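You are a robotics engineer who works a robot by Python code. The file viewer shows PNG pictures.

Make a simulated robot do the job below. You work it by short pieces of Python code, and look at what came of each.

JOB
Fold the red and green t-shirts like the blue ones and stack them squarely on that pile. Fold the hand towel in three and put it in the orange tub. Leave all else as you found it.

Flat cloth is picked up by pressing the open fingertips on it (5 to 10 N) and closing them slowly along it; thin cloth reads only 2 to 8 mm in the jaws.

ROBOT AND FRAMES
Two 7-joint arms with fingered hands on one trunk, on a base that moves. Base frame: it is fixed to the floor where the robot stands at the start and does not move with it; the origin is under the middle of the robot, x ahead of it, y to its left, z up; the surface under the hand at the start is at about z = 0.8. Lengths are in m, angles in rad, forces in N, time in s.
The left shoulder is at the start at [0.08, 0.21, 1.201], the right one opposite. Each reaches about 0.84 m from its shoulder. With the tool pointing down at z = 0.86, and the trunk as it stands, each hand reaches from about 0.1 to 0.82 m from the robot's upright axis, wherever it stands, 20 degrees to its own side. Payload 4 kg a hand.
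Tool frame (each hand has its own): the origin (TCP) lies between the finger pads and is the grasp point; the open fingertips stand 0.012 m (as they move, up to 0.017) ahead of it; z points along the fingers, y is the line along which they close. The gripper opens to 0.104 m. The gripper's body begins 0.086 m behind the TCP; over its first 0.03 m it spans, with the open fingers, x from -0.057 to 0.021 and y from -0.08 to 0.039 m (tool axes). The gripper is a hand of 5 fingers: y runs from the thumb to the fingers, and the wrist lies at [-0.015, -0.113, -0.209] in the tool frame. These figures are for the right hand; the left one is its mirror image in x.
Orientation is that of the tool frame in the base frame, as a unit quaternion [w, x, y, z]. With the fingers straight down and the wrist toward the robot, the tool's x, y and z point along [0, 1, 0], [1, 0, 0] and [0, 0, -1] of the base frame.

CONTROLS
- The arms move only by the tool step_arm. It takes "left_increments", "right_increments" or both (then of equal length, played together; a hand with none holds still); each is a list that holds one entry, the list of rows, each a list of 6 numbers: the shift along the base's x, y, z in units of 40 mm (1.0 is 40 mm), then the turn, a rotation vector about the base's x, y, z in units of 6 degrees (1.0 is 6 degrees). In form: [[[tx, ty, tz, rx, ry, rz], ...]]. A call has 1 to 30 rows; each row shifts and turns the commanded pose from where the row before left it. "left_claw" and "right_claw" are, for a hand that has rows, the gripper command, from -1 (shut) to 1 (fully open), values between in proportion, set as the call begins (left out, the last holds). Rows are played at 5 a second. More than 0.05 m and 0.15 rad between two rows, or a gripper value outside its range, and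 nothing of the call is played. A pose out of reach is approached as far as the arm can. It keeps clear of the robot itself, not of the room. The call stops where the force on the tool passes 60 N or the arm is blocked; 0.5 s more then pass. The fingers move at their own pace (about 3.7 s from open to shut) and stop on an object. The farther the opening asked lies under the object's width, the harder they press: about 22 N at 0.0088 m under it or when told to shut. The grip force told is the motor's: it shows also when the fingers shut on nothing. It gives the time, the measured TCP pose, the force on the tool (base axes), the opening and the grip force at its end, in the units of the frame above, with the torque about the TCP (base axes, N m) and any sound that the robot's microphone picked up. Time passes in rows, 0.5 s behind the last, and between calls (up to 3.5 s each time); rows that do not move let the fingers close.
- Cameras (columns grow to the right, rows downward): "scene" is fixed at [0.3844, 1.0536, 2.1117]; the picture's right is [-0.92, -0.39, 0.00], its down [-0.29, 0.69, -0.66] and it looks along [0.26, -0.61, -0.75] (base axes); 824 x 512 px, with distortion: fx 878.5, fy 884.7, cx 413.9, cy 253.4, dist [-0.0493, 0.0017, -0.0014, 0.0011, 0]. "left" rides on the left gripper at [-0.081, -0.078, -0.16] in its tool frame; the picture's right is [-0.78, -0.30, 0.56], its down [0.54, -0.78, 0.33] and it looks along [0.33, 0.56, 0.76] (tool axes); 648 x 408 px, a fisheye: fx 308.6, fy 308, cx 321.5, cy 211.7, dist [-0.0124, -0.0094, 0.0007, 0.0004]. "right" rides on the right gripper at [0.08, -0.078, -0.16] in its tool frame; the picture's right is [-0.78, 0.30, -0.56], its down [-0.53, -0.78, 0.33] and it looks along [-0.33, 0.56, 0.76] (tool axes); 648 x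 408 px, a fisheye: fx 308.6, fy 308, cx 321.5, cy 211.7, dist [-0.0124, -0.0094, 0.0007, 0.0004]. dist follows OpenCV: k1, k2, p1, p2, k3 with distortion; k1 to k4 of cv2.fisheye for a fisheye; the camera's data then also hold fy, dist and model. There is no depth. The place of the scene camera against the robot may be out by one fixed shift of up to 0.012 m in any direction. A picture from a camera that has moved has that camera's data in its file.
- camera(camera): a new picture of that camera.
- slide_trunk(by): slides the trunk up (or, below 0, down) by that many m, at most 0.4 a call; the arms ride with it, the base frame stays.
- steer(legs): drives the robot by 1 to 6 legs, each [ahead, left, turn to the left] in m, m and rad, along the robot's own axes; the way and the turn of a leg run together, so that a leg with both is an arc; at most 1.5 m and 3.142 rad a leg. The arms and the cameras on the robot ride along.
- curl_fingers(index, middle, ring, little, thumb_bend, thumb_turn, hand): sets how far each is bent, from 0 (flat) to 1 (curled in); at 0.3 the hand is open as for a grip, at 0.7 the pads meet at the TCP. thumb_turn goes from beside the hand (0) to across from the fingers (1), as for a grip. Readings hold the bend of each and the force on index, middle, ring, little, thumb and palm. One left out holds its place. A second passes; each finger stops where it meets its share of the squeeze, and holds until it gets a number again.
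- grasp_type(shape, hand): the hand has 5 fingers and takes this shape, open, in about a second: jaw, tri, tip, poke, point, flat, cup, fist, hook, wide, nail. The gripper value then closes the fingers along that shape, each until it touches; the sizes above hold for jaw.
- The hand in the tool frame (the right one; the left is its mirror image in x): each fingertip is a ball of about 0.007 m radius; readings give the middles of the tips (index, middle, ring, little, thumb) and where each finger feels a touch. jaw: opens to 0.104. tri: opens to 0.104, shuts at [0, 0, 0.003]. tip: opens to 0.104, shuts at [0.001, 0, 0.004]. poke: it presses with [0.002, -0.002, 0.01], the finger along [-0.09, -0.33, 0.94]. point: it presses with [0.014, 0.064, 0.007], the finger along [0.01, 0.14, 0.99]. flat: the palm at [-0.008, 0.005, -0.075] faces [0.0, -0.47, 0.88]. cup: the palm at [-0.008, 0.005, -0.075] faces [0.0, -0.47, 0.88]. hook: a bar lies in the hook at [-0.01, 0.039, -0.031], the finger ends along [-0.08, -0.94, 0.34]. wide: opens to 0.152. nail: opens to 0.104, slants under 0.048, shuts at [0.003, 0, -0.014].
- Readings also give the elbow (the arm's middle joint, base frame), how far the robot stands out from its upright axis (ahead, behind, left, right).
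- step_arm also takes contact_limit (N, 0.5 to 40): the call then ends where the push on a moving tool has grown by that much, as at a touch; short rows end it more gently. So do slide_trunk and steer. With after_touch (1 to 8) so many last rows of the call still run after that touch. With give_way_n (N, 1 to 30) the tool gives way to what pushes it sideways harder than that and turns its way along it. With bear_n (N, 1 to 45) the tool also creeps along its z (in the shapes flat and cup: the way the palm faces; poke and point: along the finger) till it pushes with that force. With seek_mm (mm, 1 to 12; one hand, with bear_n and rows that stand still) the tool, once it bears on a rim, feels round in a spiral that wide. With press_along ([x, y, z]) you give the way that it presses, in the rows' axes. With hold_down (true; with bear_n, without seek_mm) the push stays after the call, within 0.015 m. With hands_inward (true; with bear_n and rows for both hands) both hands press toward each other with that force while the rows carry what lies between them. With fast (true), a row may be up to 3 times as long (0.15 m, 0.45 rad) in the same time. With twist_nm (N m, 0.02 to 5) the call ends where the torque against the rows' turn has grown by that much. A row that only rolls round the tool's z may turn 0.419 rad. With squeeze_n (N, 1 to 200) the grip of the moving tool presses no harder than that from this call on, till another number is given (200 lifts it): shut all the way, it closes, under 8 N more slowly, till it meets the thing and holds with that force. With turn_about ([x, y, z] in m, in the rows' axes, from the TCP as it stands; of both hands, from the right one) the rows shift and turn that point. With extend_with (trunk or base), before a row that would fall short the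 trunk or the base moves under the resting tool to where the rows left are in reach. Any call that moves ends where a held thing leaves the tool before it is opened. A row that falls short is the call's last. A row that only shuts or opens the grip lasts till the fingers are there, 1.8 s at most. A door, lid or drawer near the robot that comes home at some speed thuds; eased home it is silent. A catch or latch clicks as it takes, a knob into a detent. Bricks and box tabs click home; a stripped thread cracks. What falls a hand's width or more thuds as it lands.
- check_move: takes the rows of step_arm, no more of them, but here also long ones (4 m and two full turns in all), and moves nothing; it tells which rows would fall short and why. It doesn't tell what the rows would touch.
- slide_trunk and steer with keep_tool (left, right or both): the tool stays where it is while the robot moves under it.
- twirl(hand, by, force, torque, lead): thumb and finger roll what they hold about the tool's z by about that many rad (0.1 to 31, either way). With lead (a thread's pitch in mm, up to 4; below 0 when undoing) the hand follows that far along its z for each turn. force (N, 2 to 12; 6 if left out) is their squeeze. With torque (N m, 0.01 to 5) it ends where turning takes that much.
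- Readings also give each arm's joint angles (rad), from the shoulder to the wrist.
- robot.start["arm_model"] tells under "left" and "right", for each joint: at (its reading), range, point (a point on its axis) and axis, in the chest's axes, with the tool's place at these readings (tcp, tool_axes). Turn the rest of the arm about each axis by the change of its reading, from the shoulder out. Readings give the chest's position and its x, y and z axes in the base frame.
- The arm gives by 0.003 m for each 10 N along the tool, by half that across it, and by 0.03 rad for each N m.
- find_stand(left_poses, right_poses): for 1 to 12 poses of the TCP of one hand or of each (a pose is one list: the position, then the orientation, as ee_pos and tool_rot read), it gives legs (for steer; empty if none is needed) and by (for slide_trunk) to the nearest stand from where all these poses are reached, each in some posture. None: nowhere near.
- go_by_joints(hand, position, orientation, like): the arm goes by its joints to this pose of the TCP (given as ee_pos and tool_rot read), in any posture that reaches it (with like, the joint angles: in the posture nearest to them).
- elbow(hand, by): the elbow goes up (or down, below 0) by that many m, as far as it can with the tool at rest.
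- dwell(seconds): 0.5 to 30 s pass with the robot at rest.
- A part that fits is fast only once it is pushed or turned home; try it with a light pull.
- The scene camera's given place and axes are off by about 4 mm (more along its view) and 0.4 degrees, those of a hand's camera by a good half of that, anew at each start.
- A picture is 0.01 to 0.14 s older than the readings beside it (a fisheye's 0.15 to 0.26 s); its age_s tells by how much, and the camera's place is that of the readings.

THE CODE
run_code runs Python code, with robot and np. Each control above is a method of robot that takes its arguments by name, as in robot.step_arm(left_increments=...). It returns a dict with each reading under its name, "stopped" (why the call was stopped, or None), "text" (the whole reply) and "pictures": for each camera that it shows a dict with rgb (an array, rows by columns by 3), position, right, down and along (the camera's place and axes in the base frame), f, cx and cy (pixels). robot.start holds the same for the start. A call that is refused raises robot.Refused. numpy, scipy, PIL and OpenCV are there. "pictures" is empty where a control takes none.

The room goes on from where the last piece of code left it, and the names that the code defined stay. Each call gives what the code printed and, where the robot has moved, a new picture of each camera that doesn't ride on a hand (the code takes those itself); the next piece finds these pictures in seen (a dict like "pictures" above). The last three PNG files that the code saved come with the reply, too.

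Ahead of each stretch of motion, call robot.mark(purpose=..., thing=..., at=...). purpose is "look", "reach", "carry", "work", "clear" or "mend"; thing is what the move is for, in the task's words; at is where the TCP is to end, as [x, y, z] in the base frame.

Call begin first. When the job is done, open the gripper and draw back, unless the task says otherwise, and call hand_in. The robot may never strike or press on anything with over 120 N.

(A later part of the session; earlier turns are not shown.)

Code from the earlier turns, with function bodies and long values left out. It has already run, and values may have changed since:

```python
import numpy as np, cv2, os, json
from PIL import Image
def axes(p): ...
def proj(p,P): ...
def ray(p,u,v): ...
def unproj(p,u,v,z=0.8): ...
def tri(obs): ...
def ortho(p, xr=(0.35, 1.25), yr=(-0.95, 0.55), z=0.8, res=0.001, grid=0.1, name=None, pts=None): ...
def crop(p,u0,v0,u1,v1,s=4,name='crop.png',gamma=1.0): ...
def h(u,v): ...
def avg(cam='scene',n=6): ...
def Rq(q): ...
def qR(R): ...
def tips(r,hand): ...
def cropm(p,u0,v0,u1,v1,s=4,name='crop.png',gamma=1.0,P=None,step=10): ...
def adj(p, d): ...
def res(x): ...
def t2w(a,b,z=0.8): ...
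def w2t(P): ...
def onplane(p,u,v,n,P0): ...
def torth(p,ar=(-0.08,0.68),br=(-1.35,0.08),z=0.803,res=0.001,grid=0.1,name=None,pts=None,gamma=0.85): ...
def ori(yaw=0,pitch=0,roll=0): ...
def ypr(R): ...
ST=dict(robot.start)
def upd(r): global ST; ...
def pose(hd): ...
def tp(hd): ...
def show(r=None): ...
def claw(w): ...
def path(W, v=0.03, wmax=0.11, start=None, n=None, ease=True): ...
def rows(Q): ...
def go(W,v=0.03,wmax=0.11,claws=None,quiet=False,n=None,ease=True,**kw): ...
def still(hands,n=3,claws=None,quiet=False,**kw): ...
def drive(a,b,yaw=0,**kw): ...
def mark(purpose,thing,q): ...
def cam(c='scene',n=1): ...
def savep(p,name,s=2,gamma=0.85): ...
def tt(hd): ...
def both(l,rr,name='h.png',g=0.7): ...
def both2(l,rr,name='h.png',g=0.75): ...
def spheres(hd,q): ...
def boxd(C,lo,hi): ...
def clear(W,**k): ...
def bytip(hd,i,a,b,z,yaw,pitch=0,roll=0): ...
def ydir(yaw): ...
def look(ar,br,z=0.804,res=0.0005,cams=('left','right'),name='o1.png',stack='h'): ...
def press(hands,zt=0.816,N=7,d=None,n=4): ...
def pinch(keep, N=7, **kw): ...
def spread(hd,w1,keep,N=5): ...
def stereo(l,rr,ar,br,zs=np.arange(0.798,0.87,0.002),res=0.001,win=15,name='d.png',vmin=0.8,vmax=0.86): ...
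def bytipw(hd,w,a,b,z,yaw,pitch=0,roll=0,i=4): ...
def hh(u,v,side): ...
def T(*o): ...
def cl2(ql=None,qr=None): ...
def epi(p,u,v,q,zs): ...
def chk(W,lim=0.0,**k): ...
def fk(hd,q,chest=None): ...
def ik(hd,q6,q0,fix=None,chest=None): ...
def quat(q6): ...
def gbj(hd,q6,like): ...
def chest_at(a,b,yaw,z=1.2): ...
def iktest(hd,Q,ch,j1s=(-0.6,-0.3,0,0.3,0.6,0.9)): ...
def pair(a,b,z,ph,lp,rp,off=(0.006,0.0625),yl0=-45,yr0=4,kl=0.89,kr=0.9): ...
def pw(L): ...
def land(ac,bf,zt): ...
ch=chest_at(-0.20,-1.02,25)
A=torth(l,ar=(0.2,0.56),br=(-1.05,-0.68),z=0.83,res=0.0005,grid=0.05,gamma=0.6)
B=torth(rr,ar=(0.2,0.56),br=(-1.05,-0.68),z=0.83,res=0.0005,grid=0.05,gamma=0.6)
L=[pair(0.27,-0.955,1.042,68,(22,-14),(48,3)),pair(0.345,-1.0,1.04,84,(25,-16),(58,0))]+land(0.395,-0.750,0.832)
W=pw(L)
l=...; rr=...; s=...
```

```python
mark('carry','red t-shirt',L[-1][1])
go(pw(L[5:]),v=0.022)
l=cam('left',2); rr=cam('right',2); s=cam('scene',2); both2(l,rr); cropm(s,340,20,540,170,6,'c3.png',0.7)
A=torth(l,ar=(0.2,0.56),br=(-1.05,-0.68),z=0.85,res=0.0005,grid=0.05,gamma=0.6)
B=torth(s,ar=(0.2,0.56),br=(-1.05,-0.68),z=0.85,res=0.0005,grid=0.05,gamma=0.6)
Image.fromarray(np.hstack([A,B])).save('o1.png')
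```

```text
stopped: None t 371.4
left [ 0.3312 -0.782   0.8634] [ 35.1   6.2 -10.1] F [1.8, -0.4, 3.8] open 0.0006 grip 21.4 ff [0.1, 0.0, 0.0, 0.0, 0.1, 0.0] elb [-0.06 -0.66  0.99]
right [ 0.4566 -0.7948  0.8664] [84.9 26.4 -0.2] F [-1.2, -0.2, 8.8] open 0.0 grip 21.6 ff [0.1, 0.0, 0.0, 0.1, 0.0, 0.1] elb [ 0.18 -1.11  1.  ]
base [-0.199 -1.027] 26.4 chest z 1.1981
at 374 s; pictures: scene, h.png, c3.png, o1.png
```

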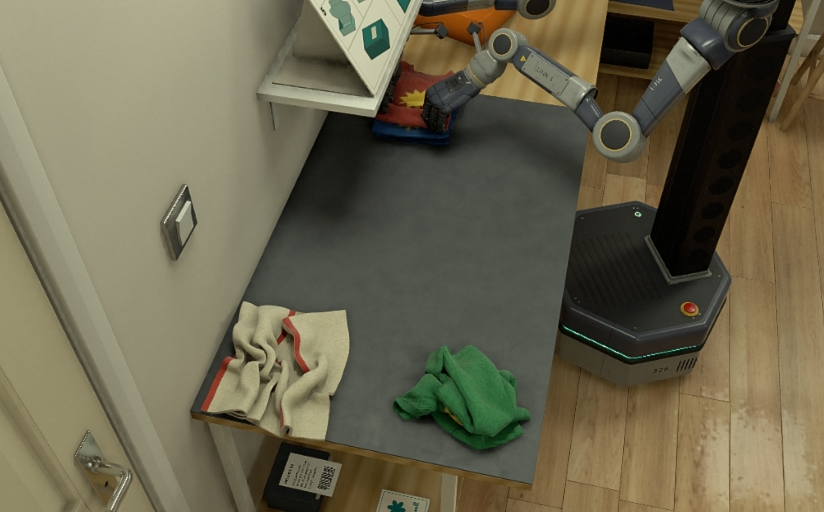

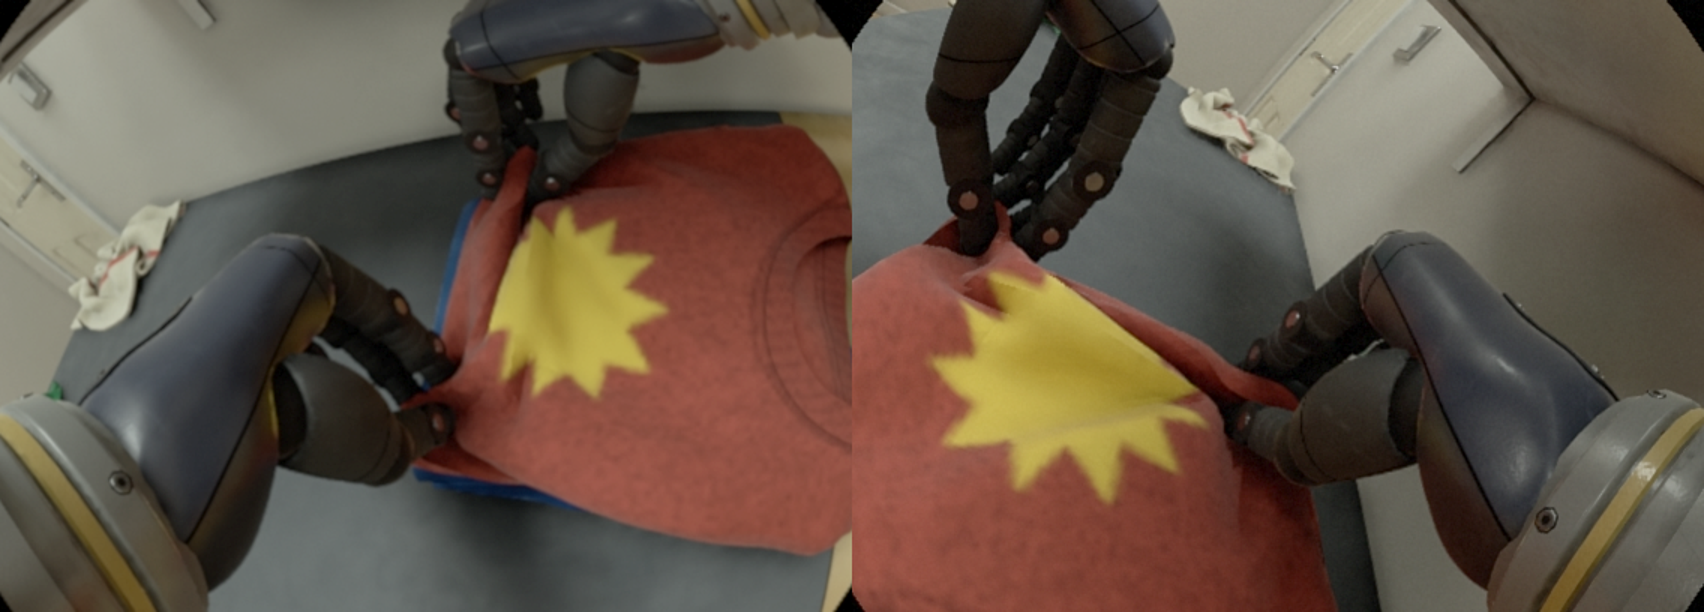

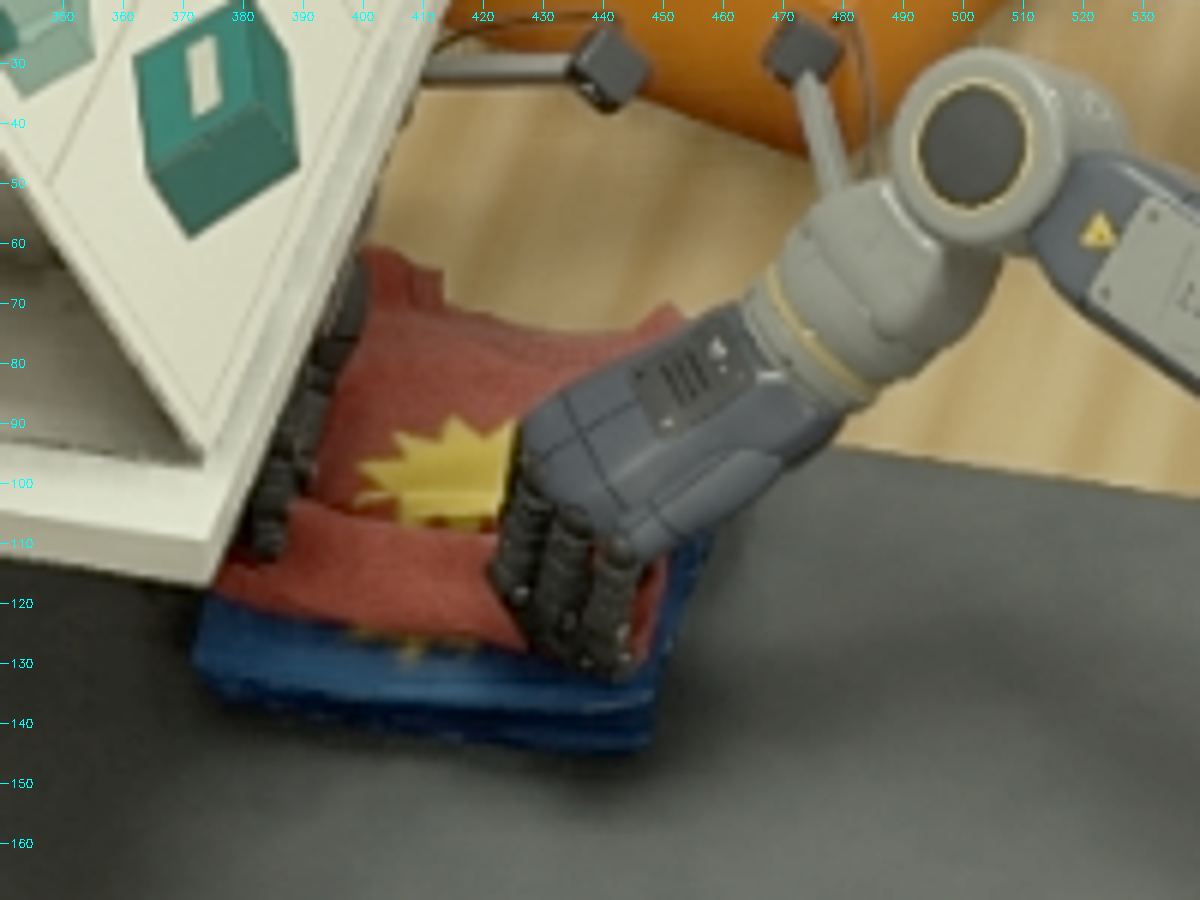

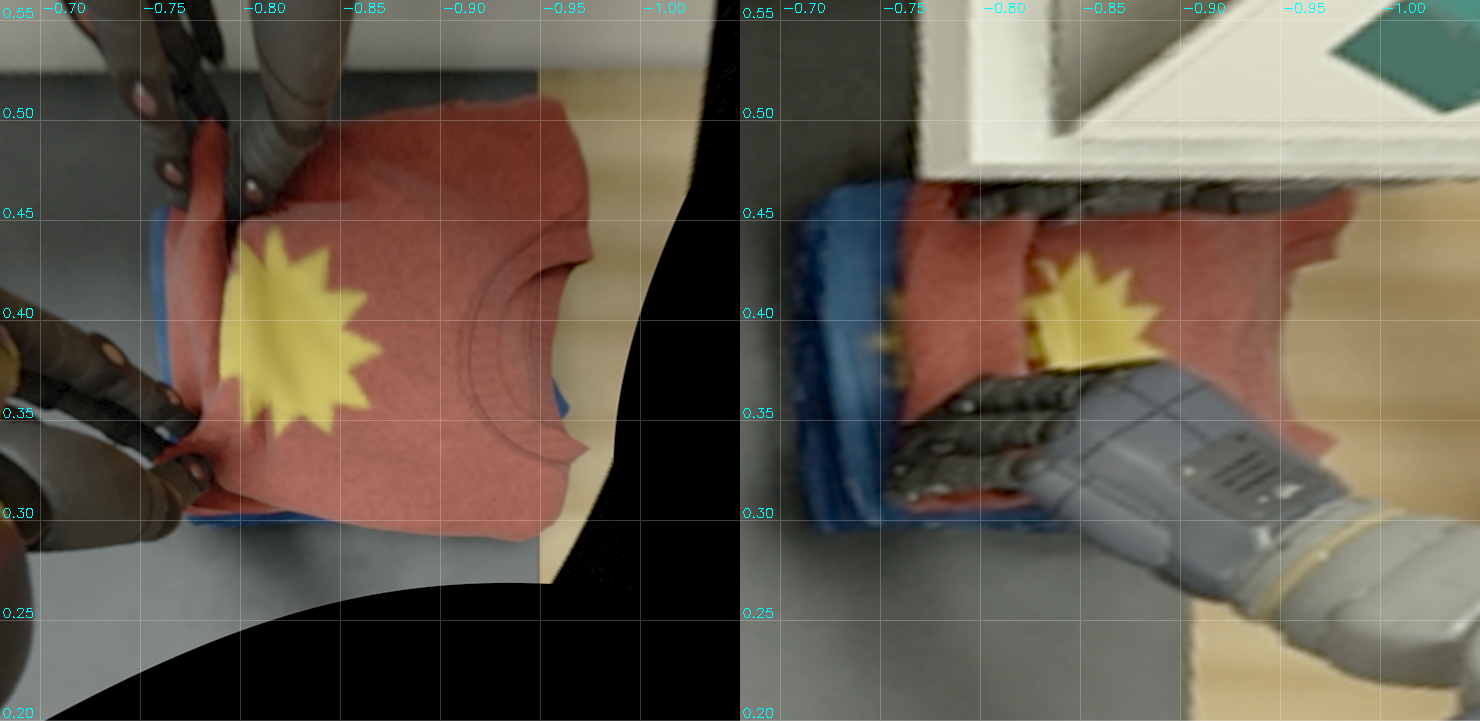

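```python
tl,tr=tt('left')[4],tt('right')[4]; print(tl,tr)
mark('clear','red t-shirt',(0.44,-0.76,0.93))
go({'left':[(0.332,-0.779,0.871,35,6,-10)],'right':[(0.457,-0.789,0.875,85,24,0)]},n=2,ease=False,quiet=True)
tl,tr=tt('left')[4],tt('right')[4]
go({'left':[bytipw('left',0.035,tl[0],tl[1]+0.003,tl[2]+0.002,35,8,-10)],'right':[bytipw('right',0.035,tr[0],tr[1]+0.004,tr[2]+0.002,85,24,0)]},n=7,ease=False,claws={'left':claw(0.035),'right':claw(0.035)},quiet=True)
ql,qr=tp('left'),tp('right')
W={'left':[(ql[0]-0.005,ql[1]+0.012,0.905,33,10,-10),(0.24,-0.73,0.94,10,8,-5)],
   'right':[(qr[0]-0.002,qr[1]+0.01,0.915,82,32,0),(0.33,-0.88,0.95,50,24,0)]}
if chk(W):
    go(W,v=0.025)
    l=cam('left',2); rr=cam('right',2); s=cam('scene',2); both2(l,rr); cropm(s,340,20,540,170,6,'c3.png',0.7)
    A=torth(l,ar=(0.2,0.56),br=(-1.05,-0.68),z=0.855,res=0.0005,grid=0.05,gamma=0.6)
    B=torth(rr,ar=(0.2,0.56),br=(-1.05,-0.68),z=0.855,res=0.0005,grid=0.05,gamma=0.6)
    Image.fromarray(np.hstack([A,B])).save('o1.png')
```

```text
[ 0.32493185 -0.78514916  0.86082996] [ 0.4516174  -0.80185541  0.85755881]
clear {'left': {'shelf': np.float64(0.074), 'wall': np.float64(0.211), 'table': np.float64(0.057)}, 'right': {'shelf': np.float64(-0.014), 'wall': np.float64(0.082), 'table': np.float64(0.063)}, 'hands': np.float64(0.032)}
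9 rows: every row is in reach
at 379 s; pictures: scene
```

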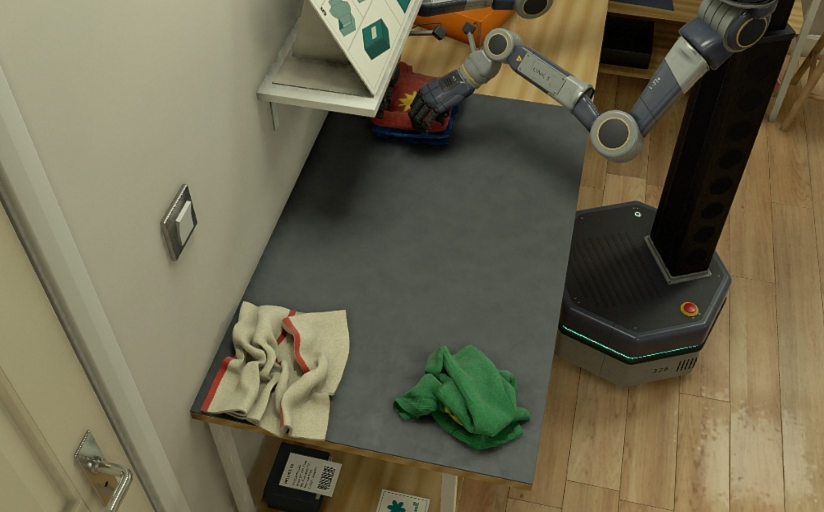

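```python
W={'left':[(ql[0]-0.005,ql[1]+0.012,0.905,33,10,-10),(0.27,-0.735,0.935,15,6,-6),(0.19,-0.71,0.955,-5,2,-2)],
   'right':[(qr[0]-0.002,qr[1]+0.008,0.912,83,40,0),(0.38,-0.86,0.94,70,40,0),(0.27,-0.97,0.955,50,12,0)]}
if chk(W):
    mark('clear','red t-shirt',W['right'][-1])
    go(W,v=0.028)
    l=cam('left',2); rr=cam('right',2); s=cam('scene',2); both2(l,rr); cropm(s,340,20,540,170,6,'c3.png',0.7)
    A=torth(l,ar=(0.2,0.56),br=(-1.05,-0.68),z=0.855,res=0.0005,grid=0.05,gamma=0.6)
    B=torth(rr,ar=(0.2,0.56),br=(-1.05,-0.68),z=0.855,res=0.0005,grid=0.05,gamma=0.6)
    Image.fromarray(np.hstack([A,B])).save('o1.png')
```

```text
clear {'left': {'shelf': np.float64(0.074), 'wall': np.float64(0.211), 'table': np.float64(0.057)}, 'right': {'shelf': np.float64(0.01), 'wall': np.float64(0.082), 'table': np.float64(0.063)}, 'hands': np.float64(0.032)}
14 rows: every row is in reach
stopped: None t 382.7
left [ 0.1899 -0.7096  0.9548] [-4.9  2.3 -2.1] F [0.2, -0.3, 0.2] open 0.0357 grip 0.0 ff [0.0, 0.1, 0.0, 0.1, 0.1, 0.1] elb [-0.17 -0.57  1.02]
right [ 0.2698 -0.9702  0.9556] [49.7 12.3 -0.1] F [0.1, 0.1, 0.4] open 0.0363 grip 0.1 ff [0.0, 0.0, 0.0, 0.0, 0.1, 0.0] elb [ 0.01 -1.17  0.9 ]
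base [-0.199 -1.027] 26.4 chest z 1.197
at 383 s; pictures: scene, h.png, c3.png, o1.png
```

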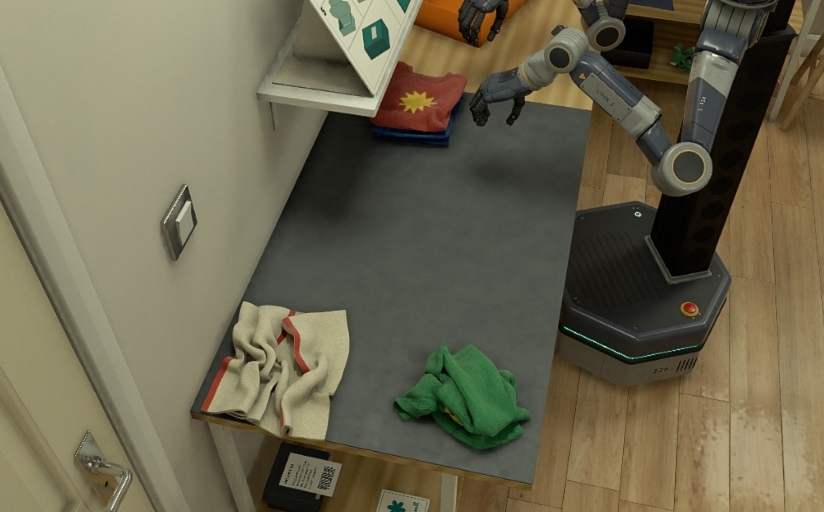

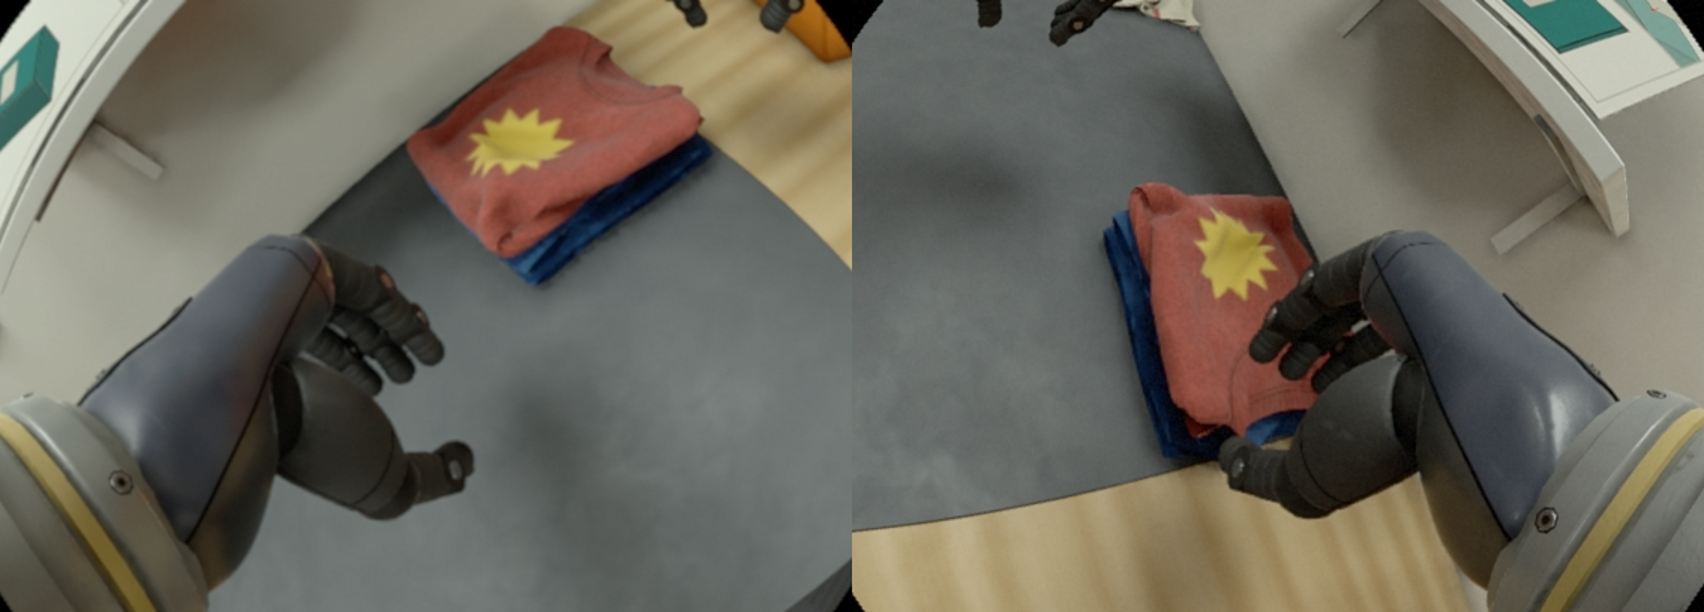

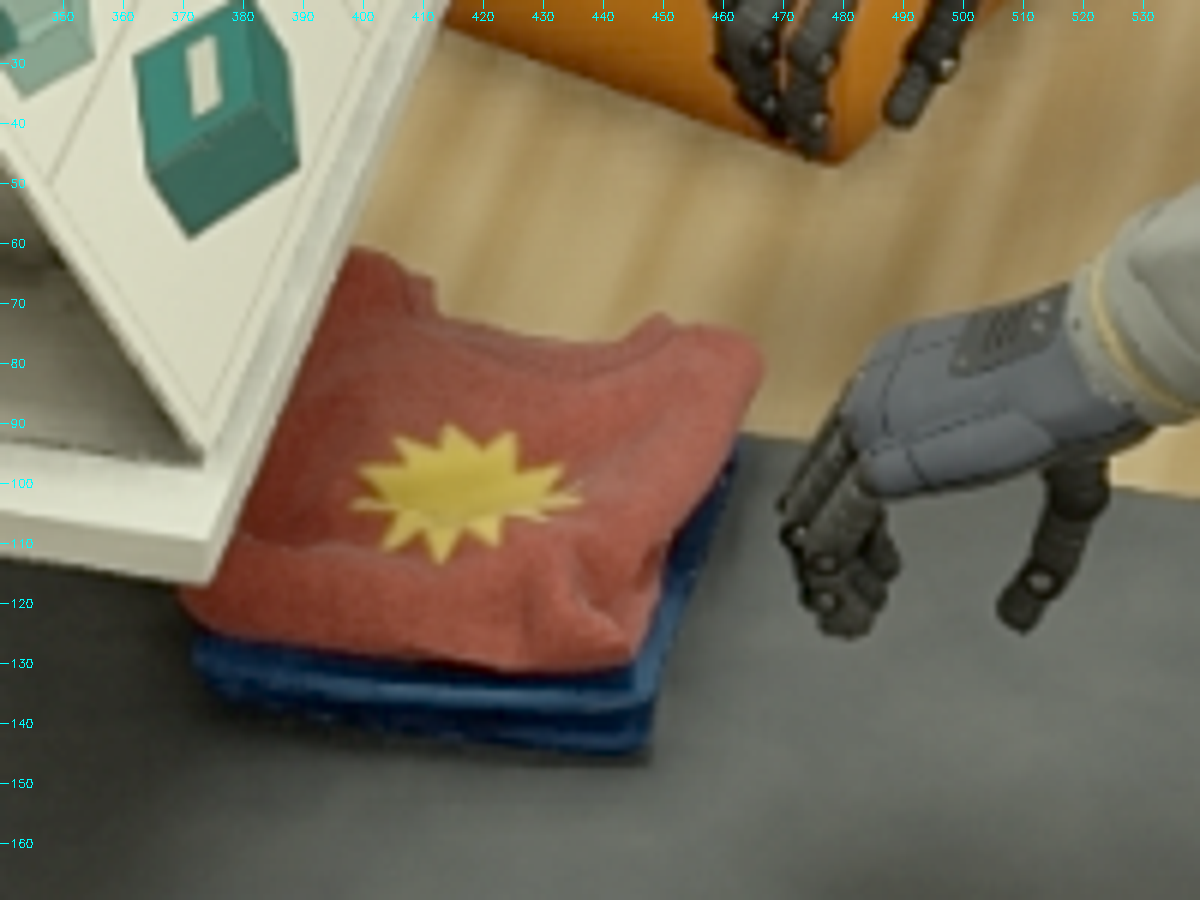

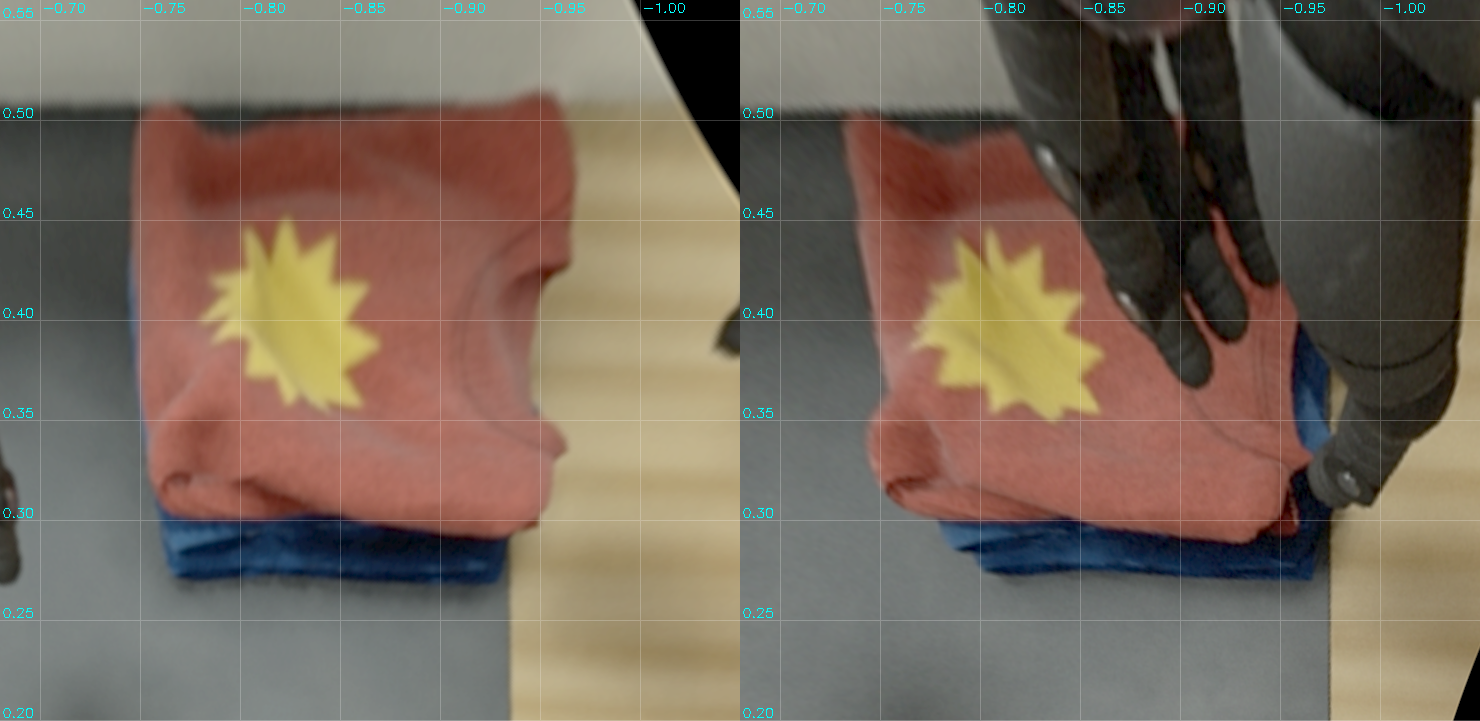

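```python
Lred,Rred=l,rr
s=cam('scene',10)
cropm(s,385,335,540,460,9,'c1.png',0.6)
torth(s,ar=(-0.03,0.33),br=(-0.3,0.04),z=0.82,res=0.0003,grid=0.05,gamma=0.6,name='o1.png');
```

```text
at 383 s; pictures: c1.png, o1.png
```

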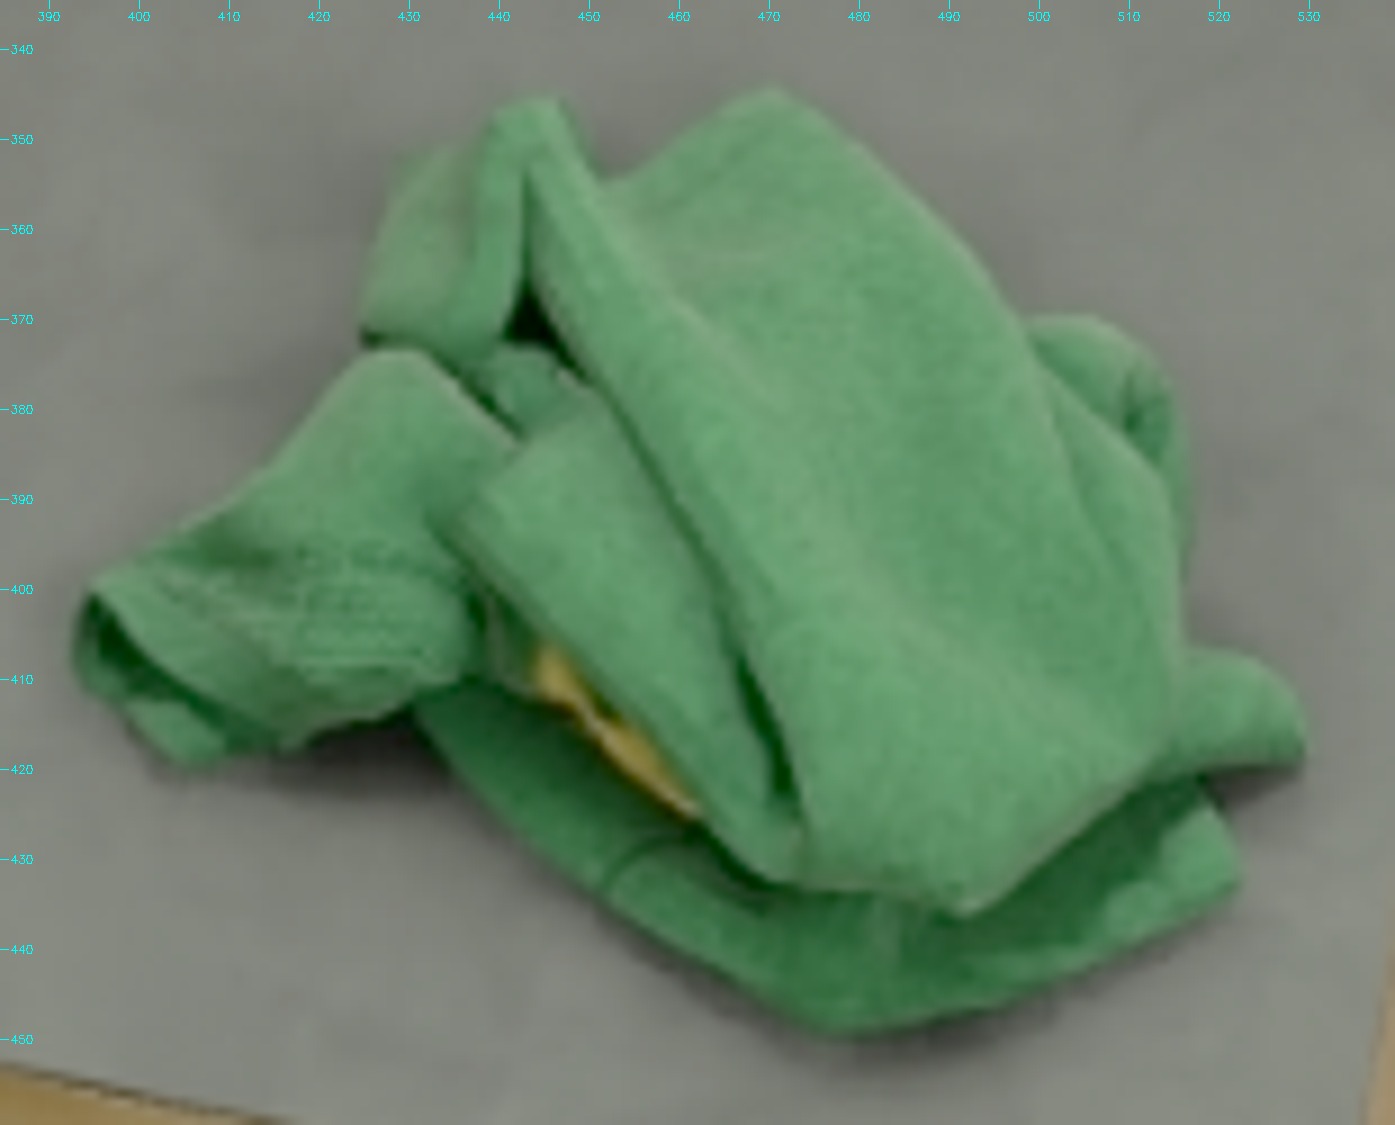

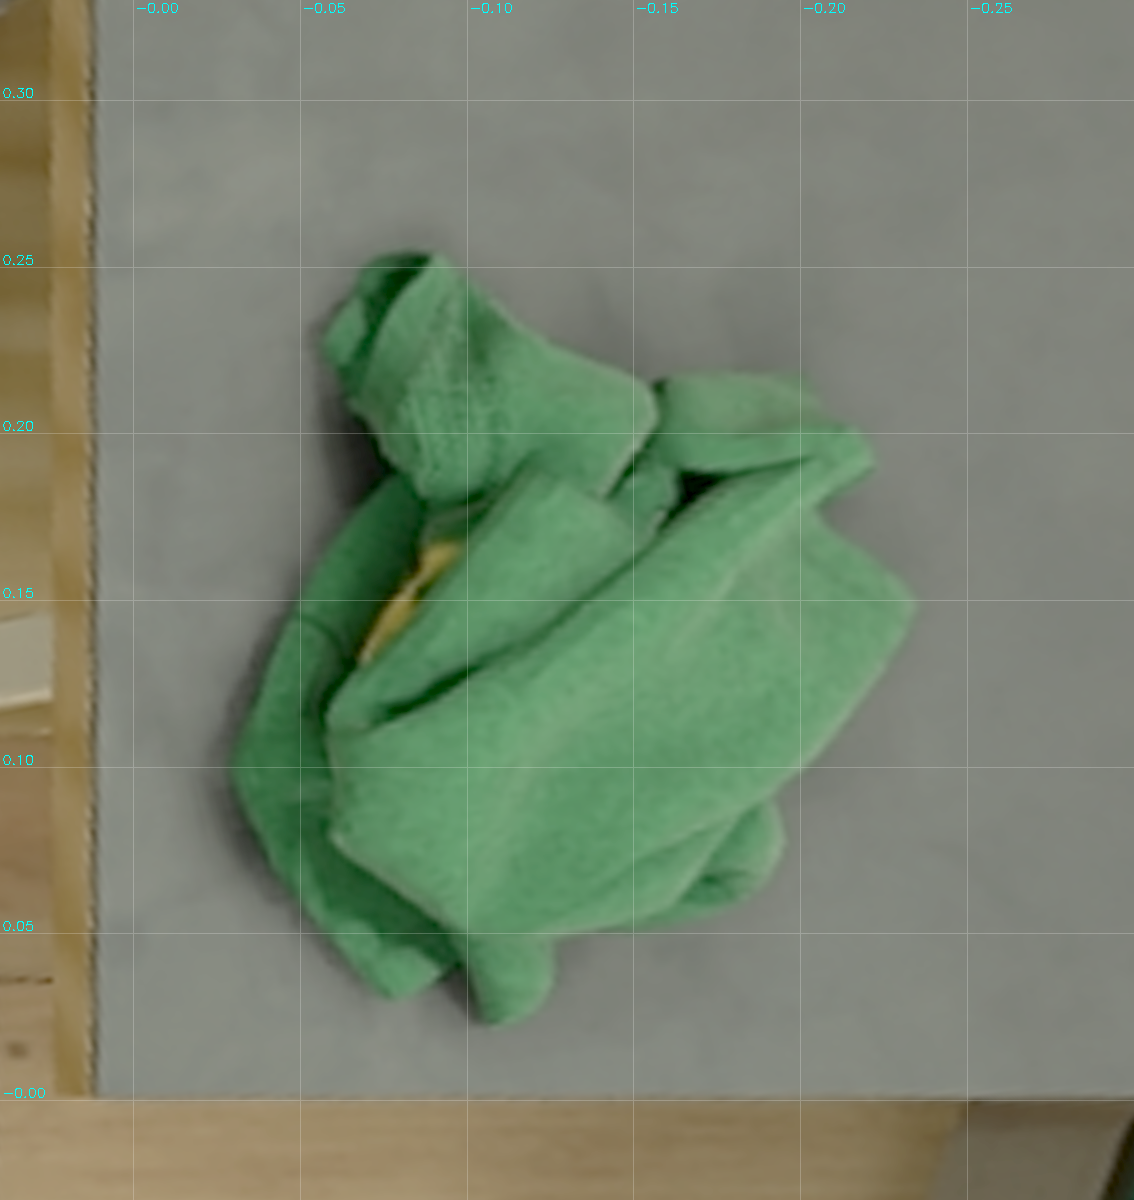

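```python
mark('reach','green t-shirt',(0.15,-0.06,0.955))
drive(-0.34,-0.17,0)
l=cam('left',4); rr=cam('right',4); s=cam('scene',3); both2(l,rr)
look((-0.03,0.33),(-0.3,0.04),z=0.83,res=0.0004)
```

```text
stopped: None t 387.9
left [ 0.1442 -0.0393  0.9551] [-31.2   2.2  -2.2] F [0.2, -1.0, -0.5] open 0.0357 grip 0.0 ff [0.0, 0.0, 0.1, 0.1, 0.0, 0.0] elb [-0.12  0.25  1.02]
right [ 0.1025 -0.3087  0.9555] [24.  12.3 -0.2] F [-0.9, 1.6, 0.1] open 0.0363 grip 0.1 ff [0.1, 0.0, 0.1, 0.1, 0.1, 0.1] elb [-0.22 -0.38  0.9 ]
base [-0.347 -0.153] 0.5 chest z 1.197
at 388 s; pictures: scene, h.png, o1.png
```

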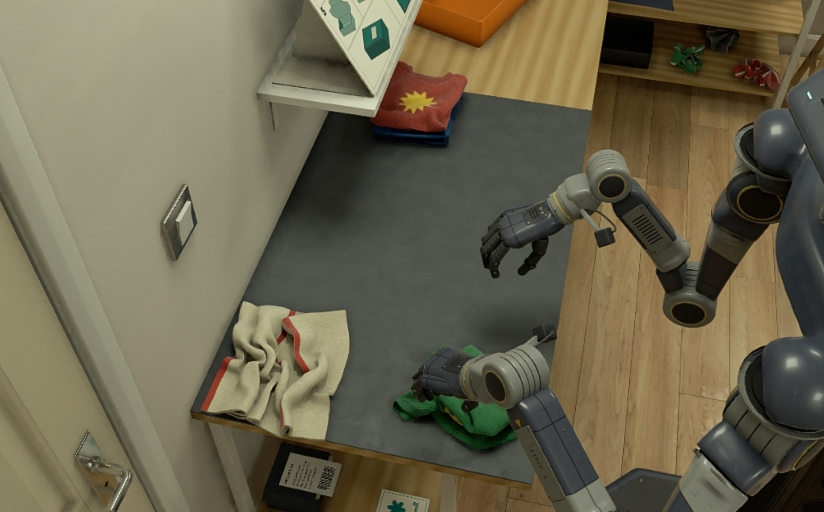

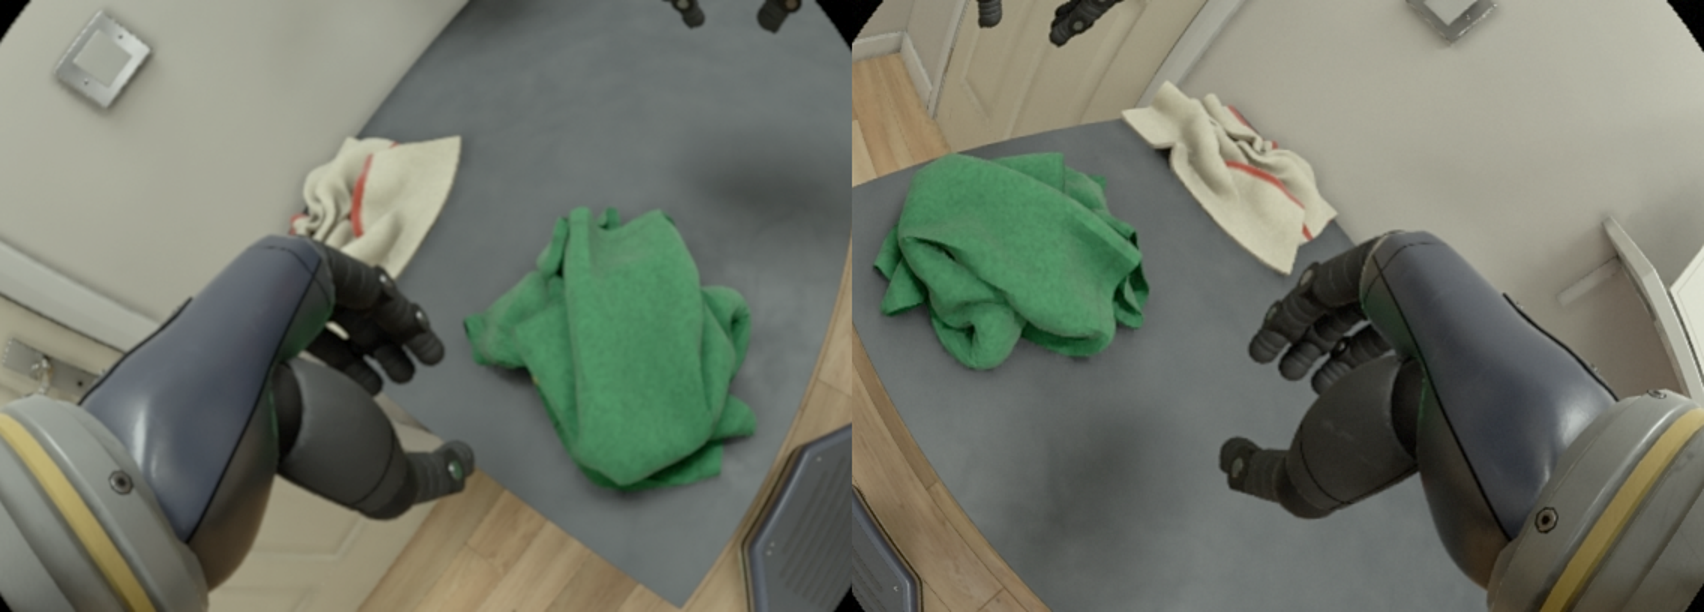

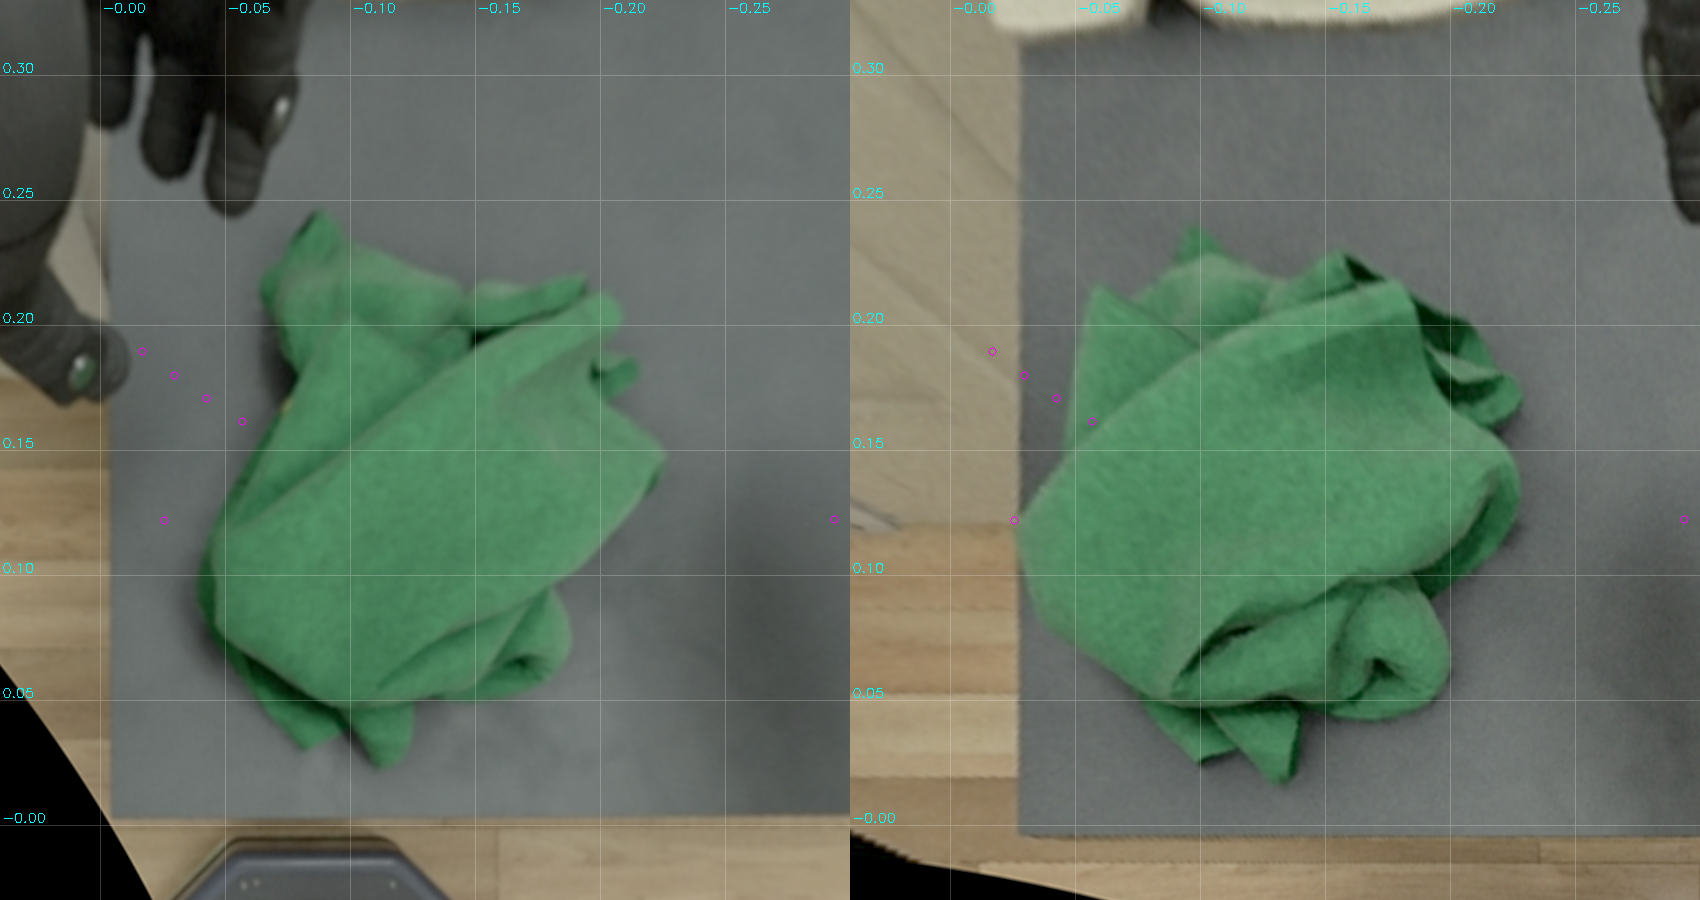

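```python
def enh(p,u0,v0,u1,v1,s=6,name='c1.png',ch=1,step=10):
    im=p['rgb'][v0:v1,u0:u1].astype(np.float32)
    g=im[...,ch]; b=cv2.GaussianBlur(g,(0,0),3); k=np.clip((b+2.6*(g-b))/(g+1e-3),0.2,3)
    q=dict(p); R_=p['rgb'].copy(); R_[v0:v1,u0:u1]=np.clip(im*k[...,None],0,255).astype(np.uint8); q['rgb']=R_
    return cropm(q,u0,v0,u1,v1,s,name,0.65,step=step)
l=cam('left',12); rr=cam('right',12)
enh(l,335,125,555,340,6,'c1.png'); enh(rr,45,90,250,255,7,'c2.png');
```

```text
at 388 s; pictures: c1.png, c2.png
```

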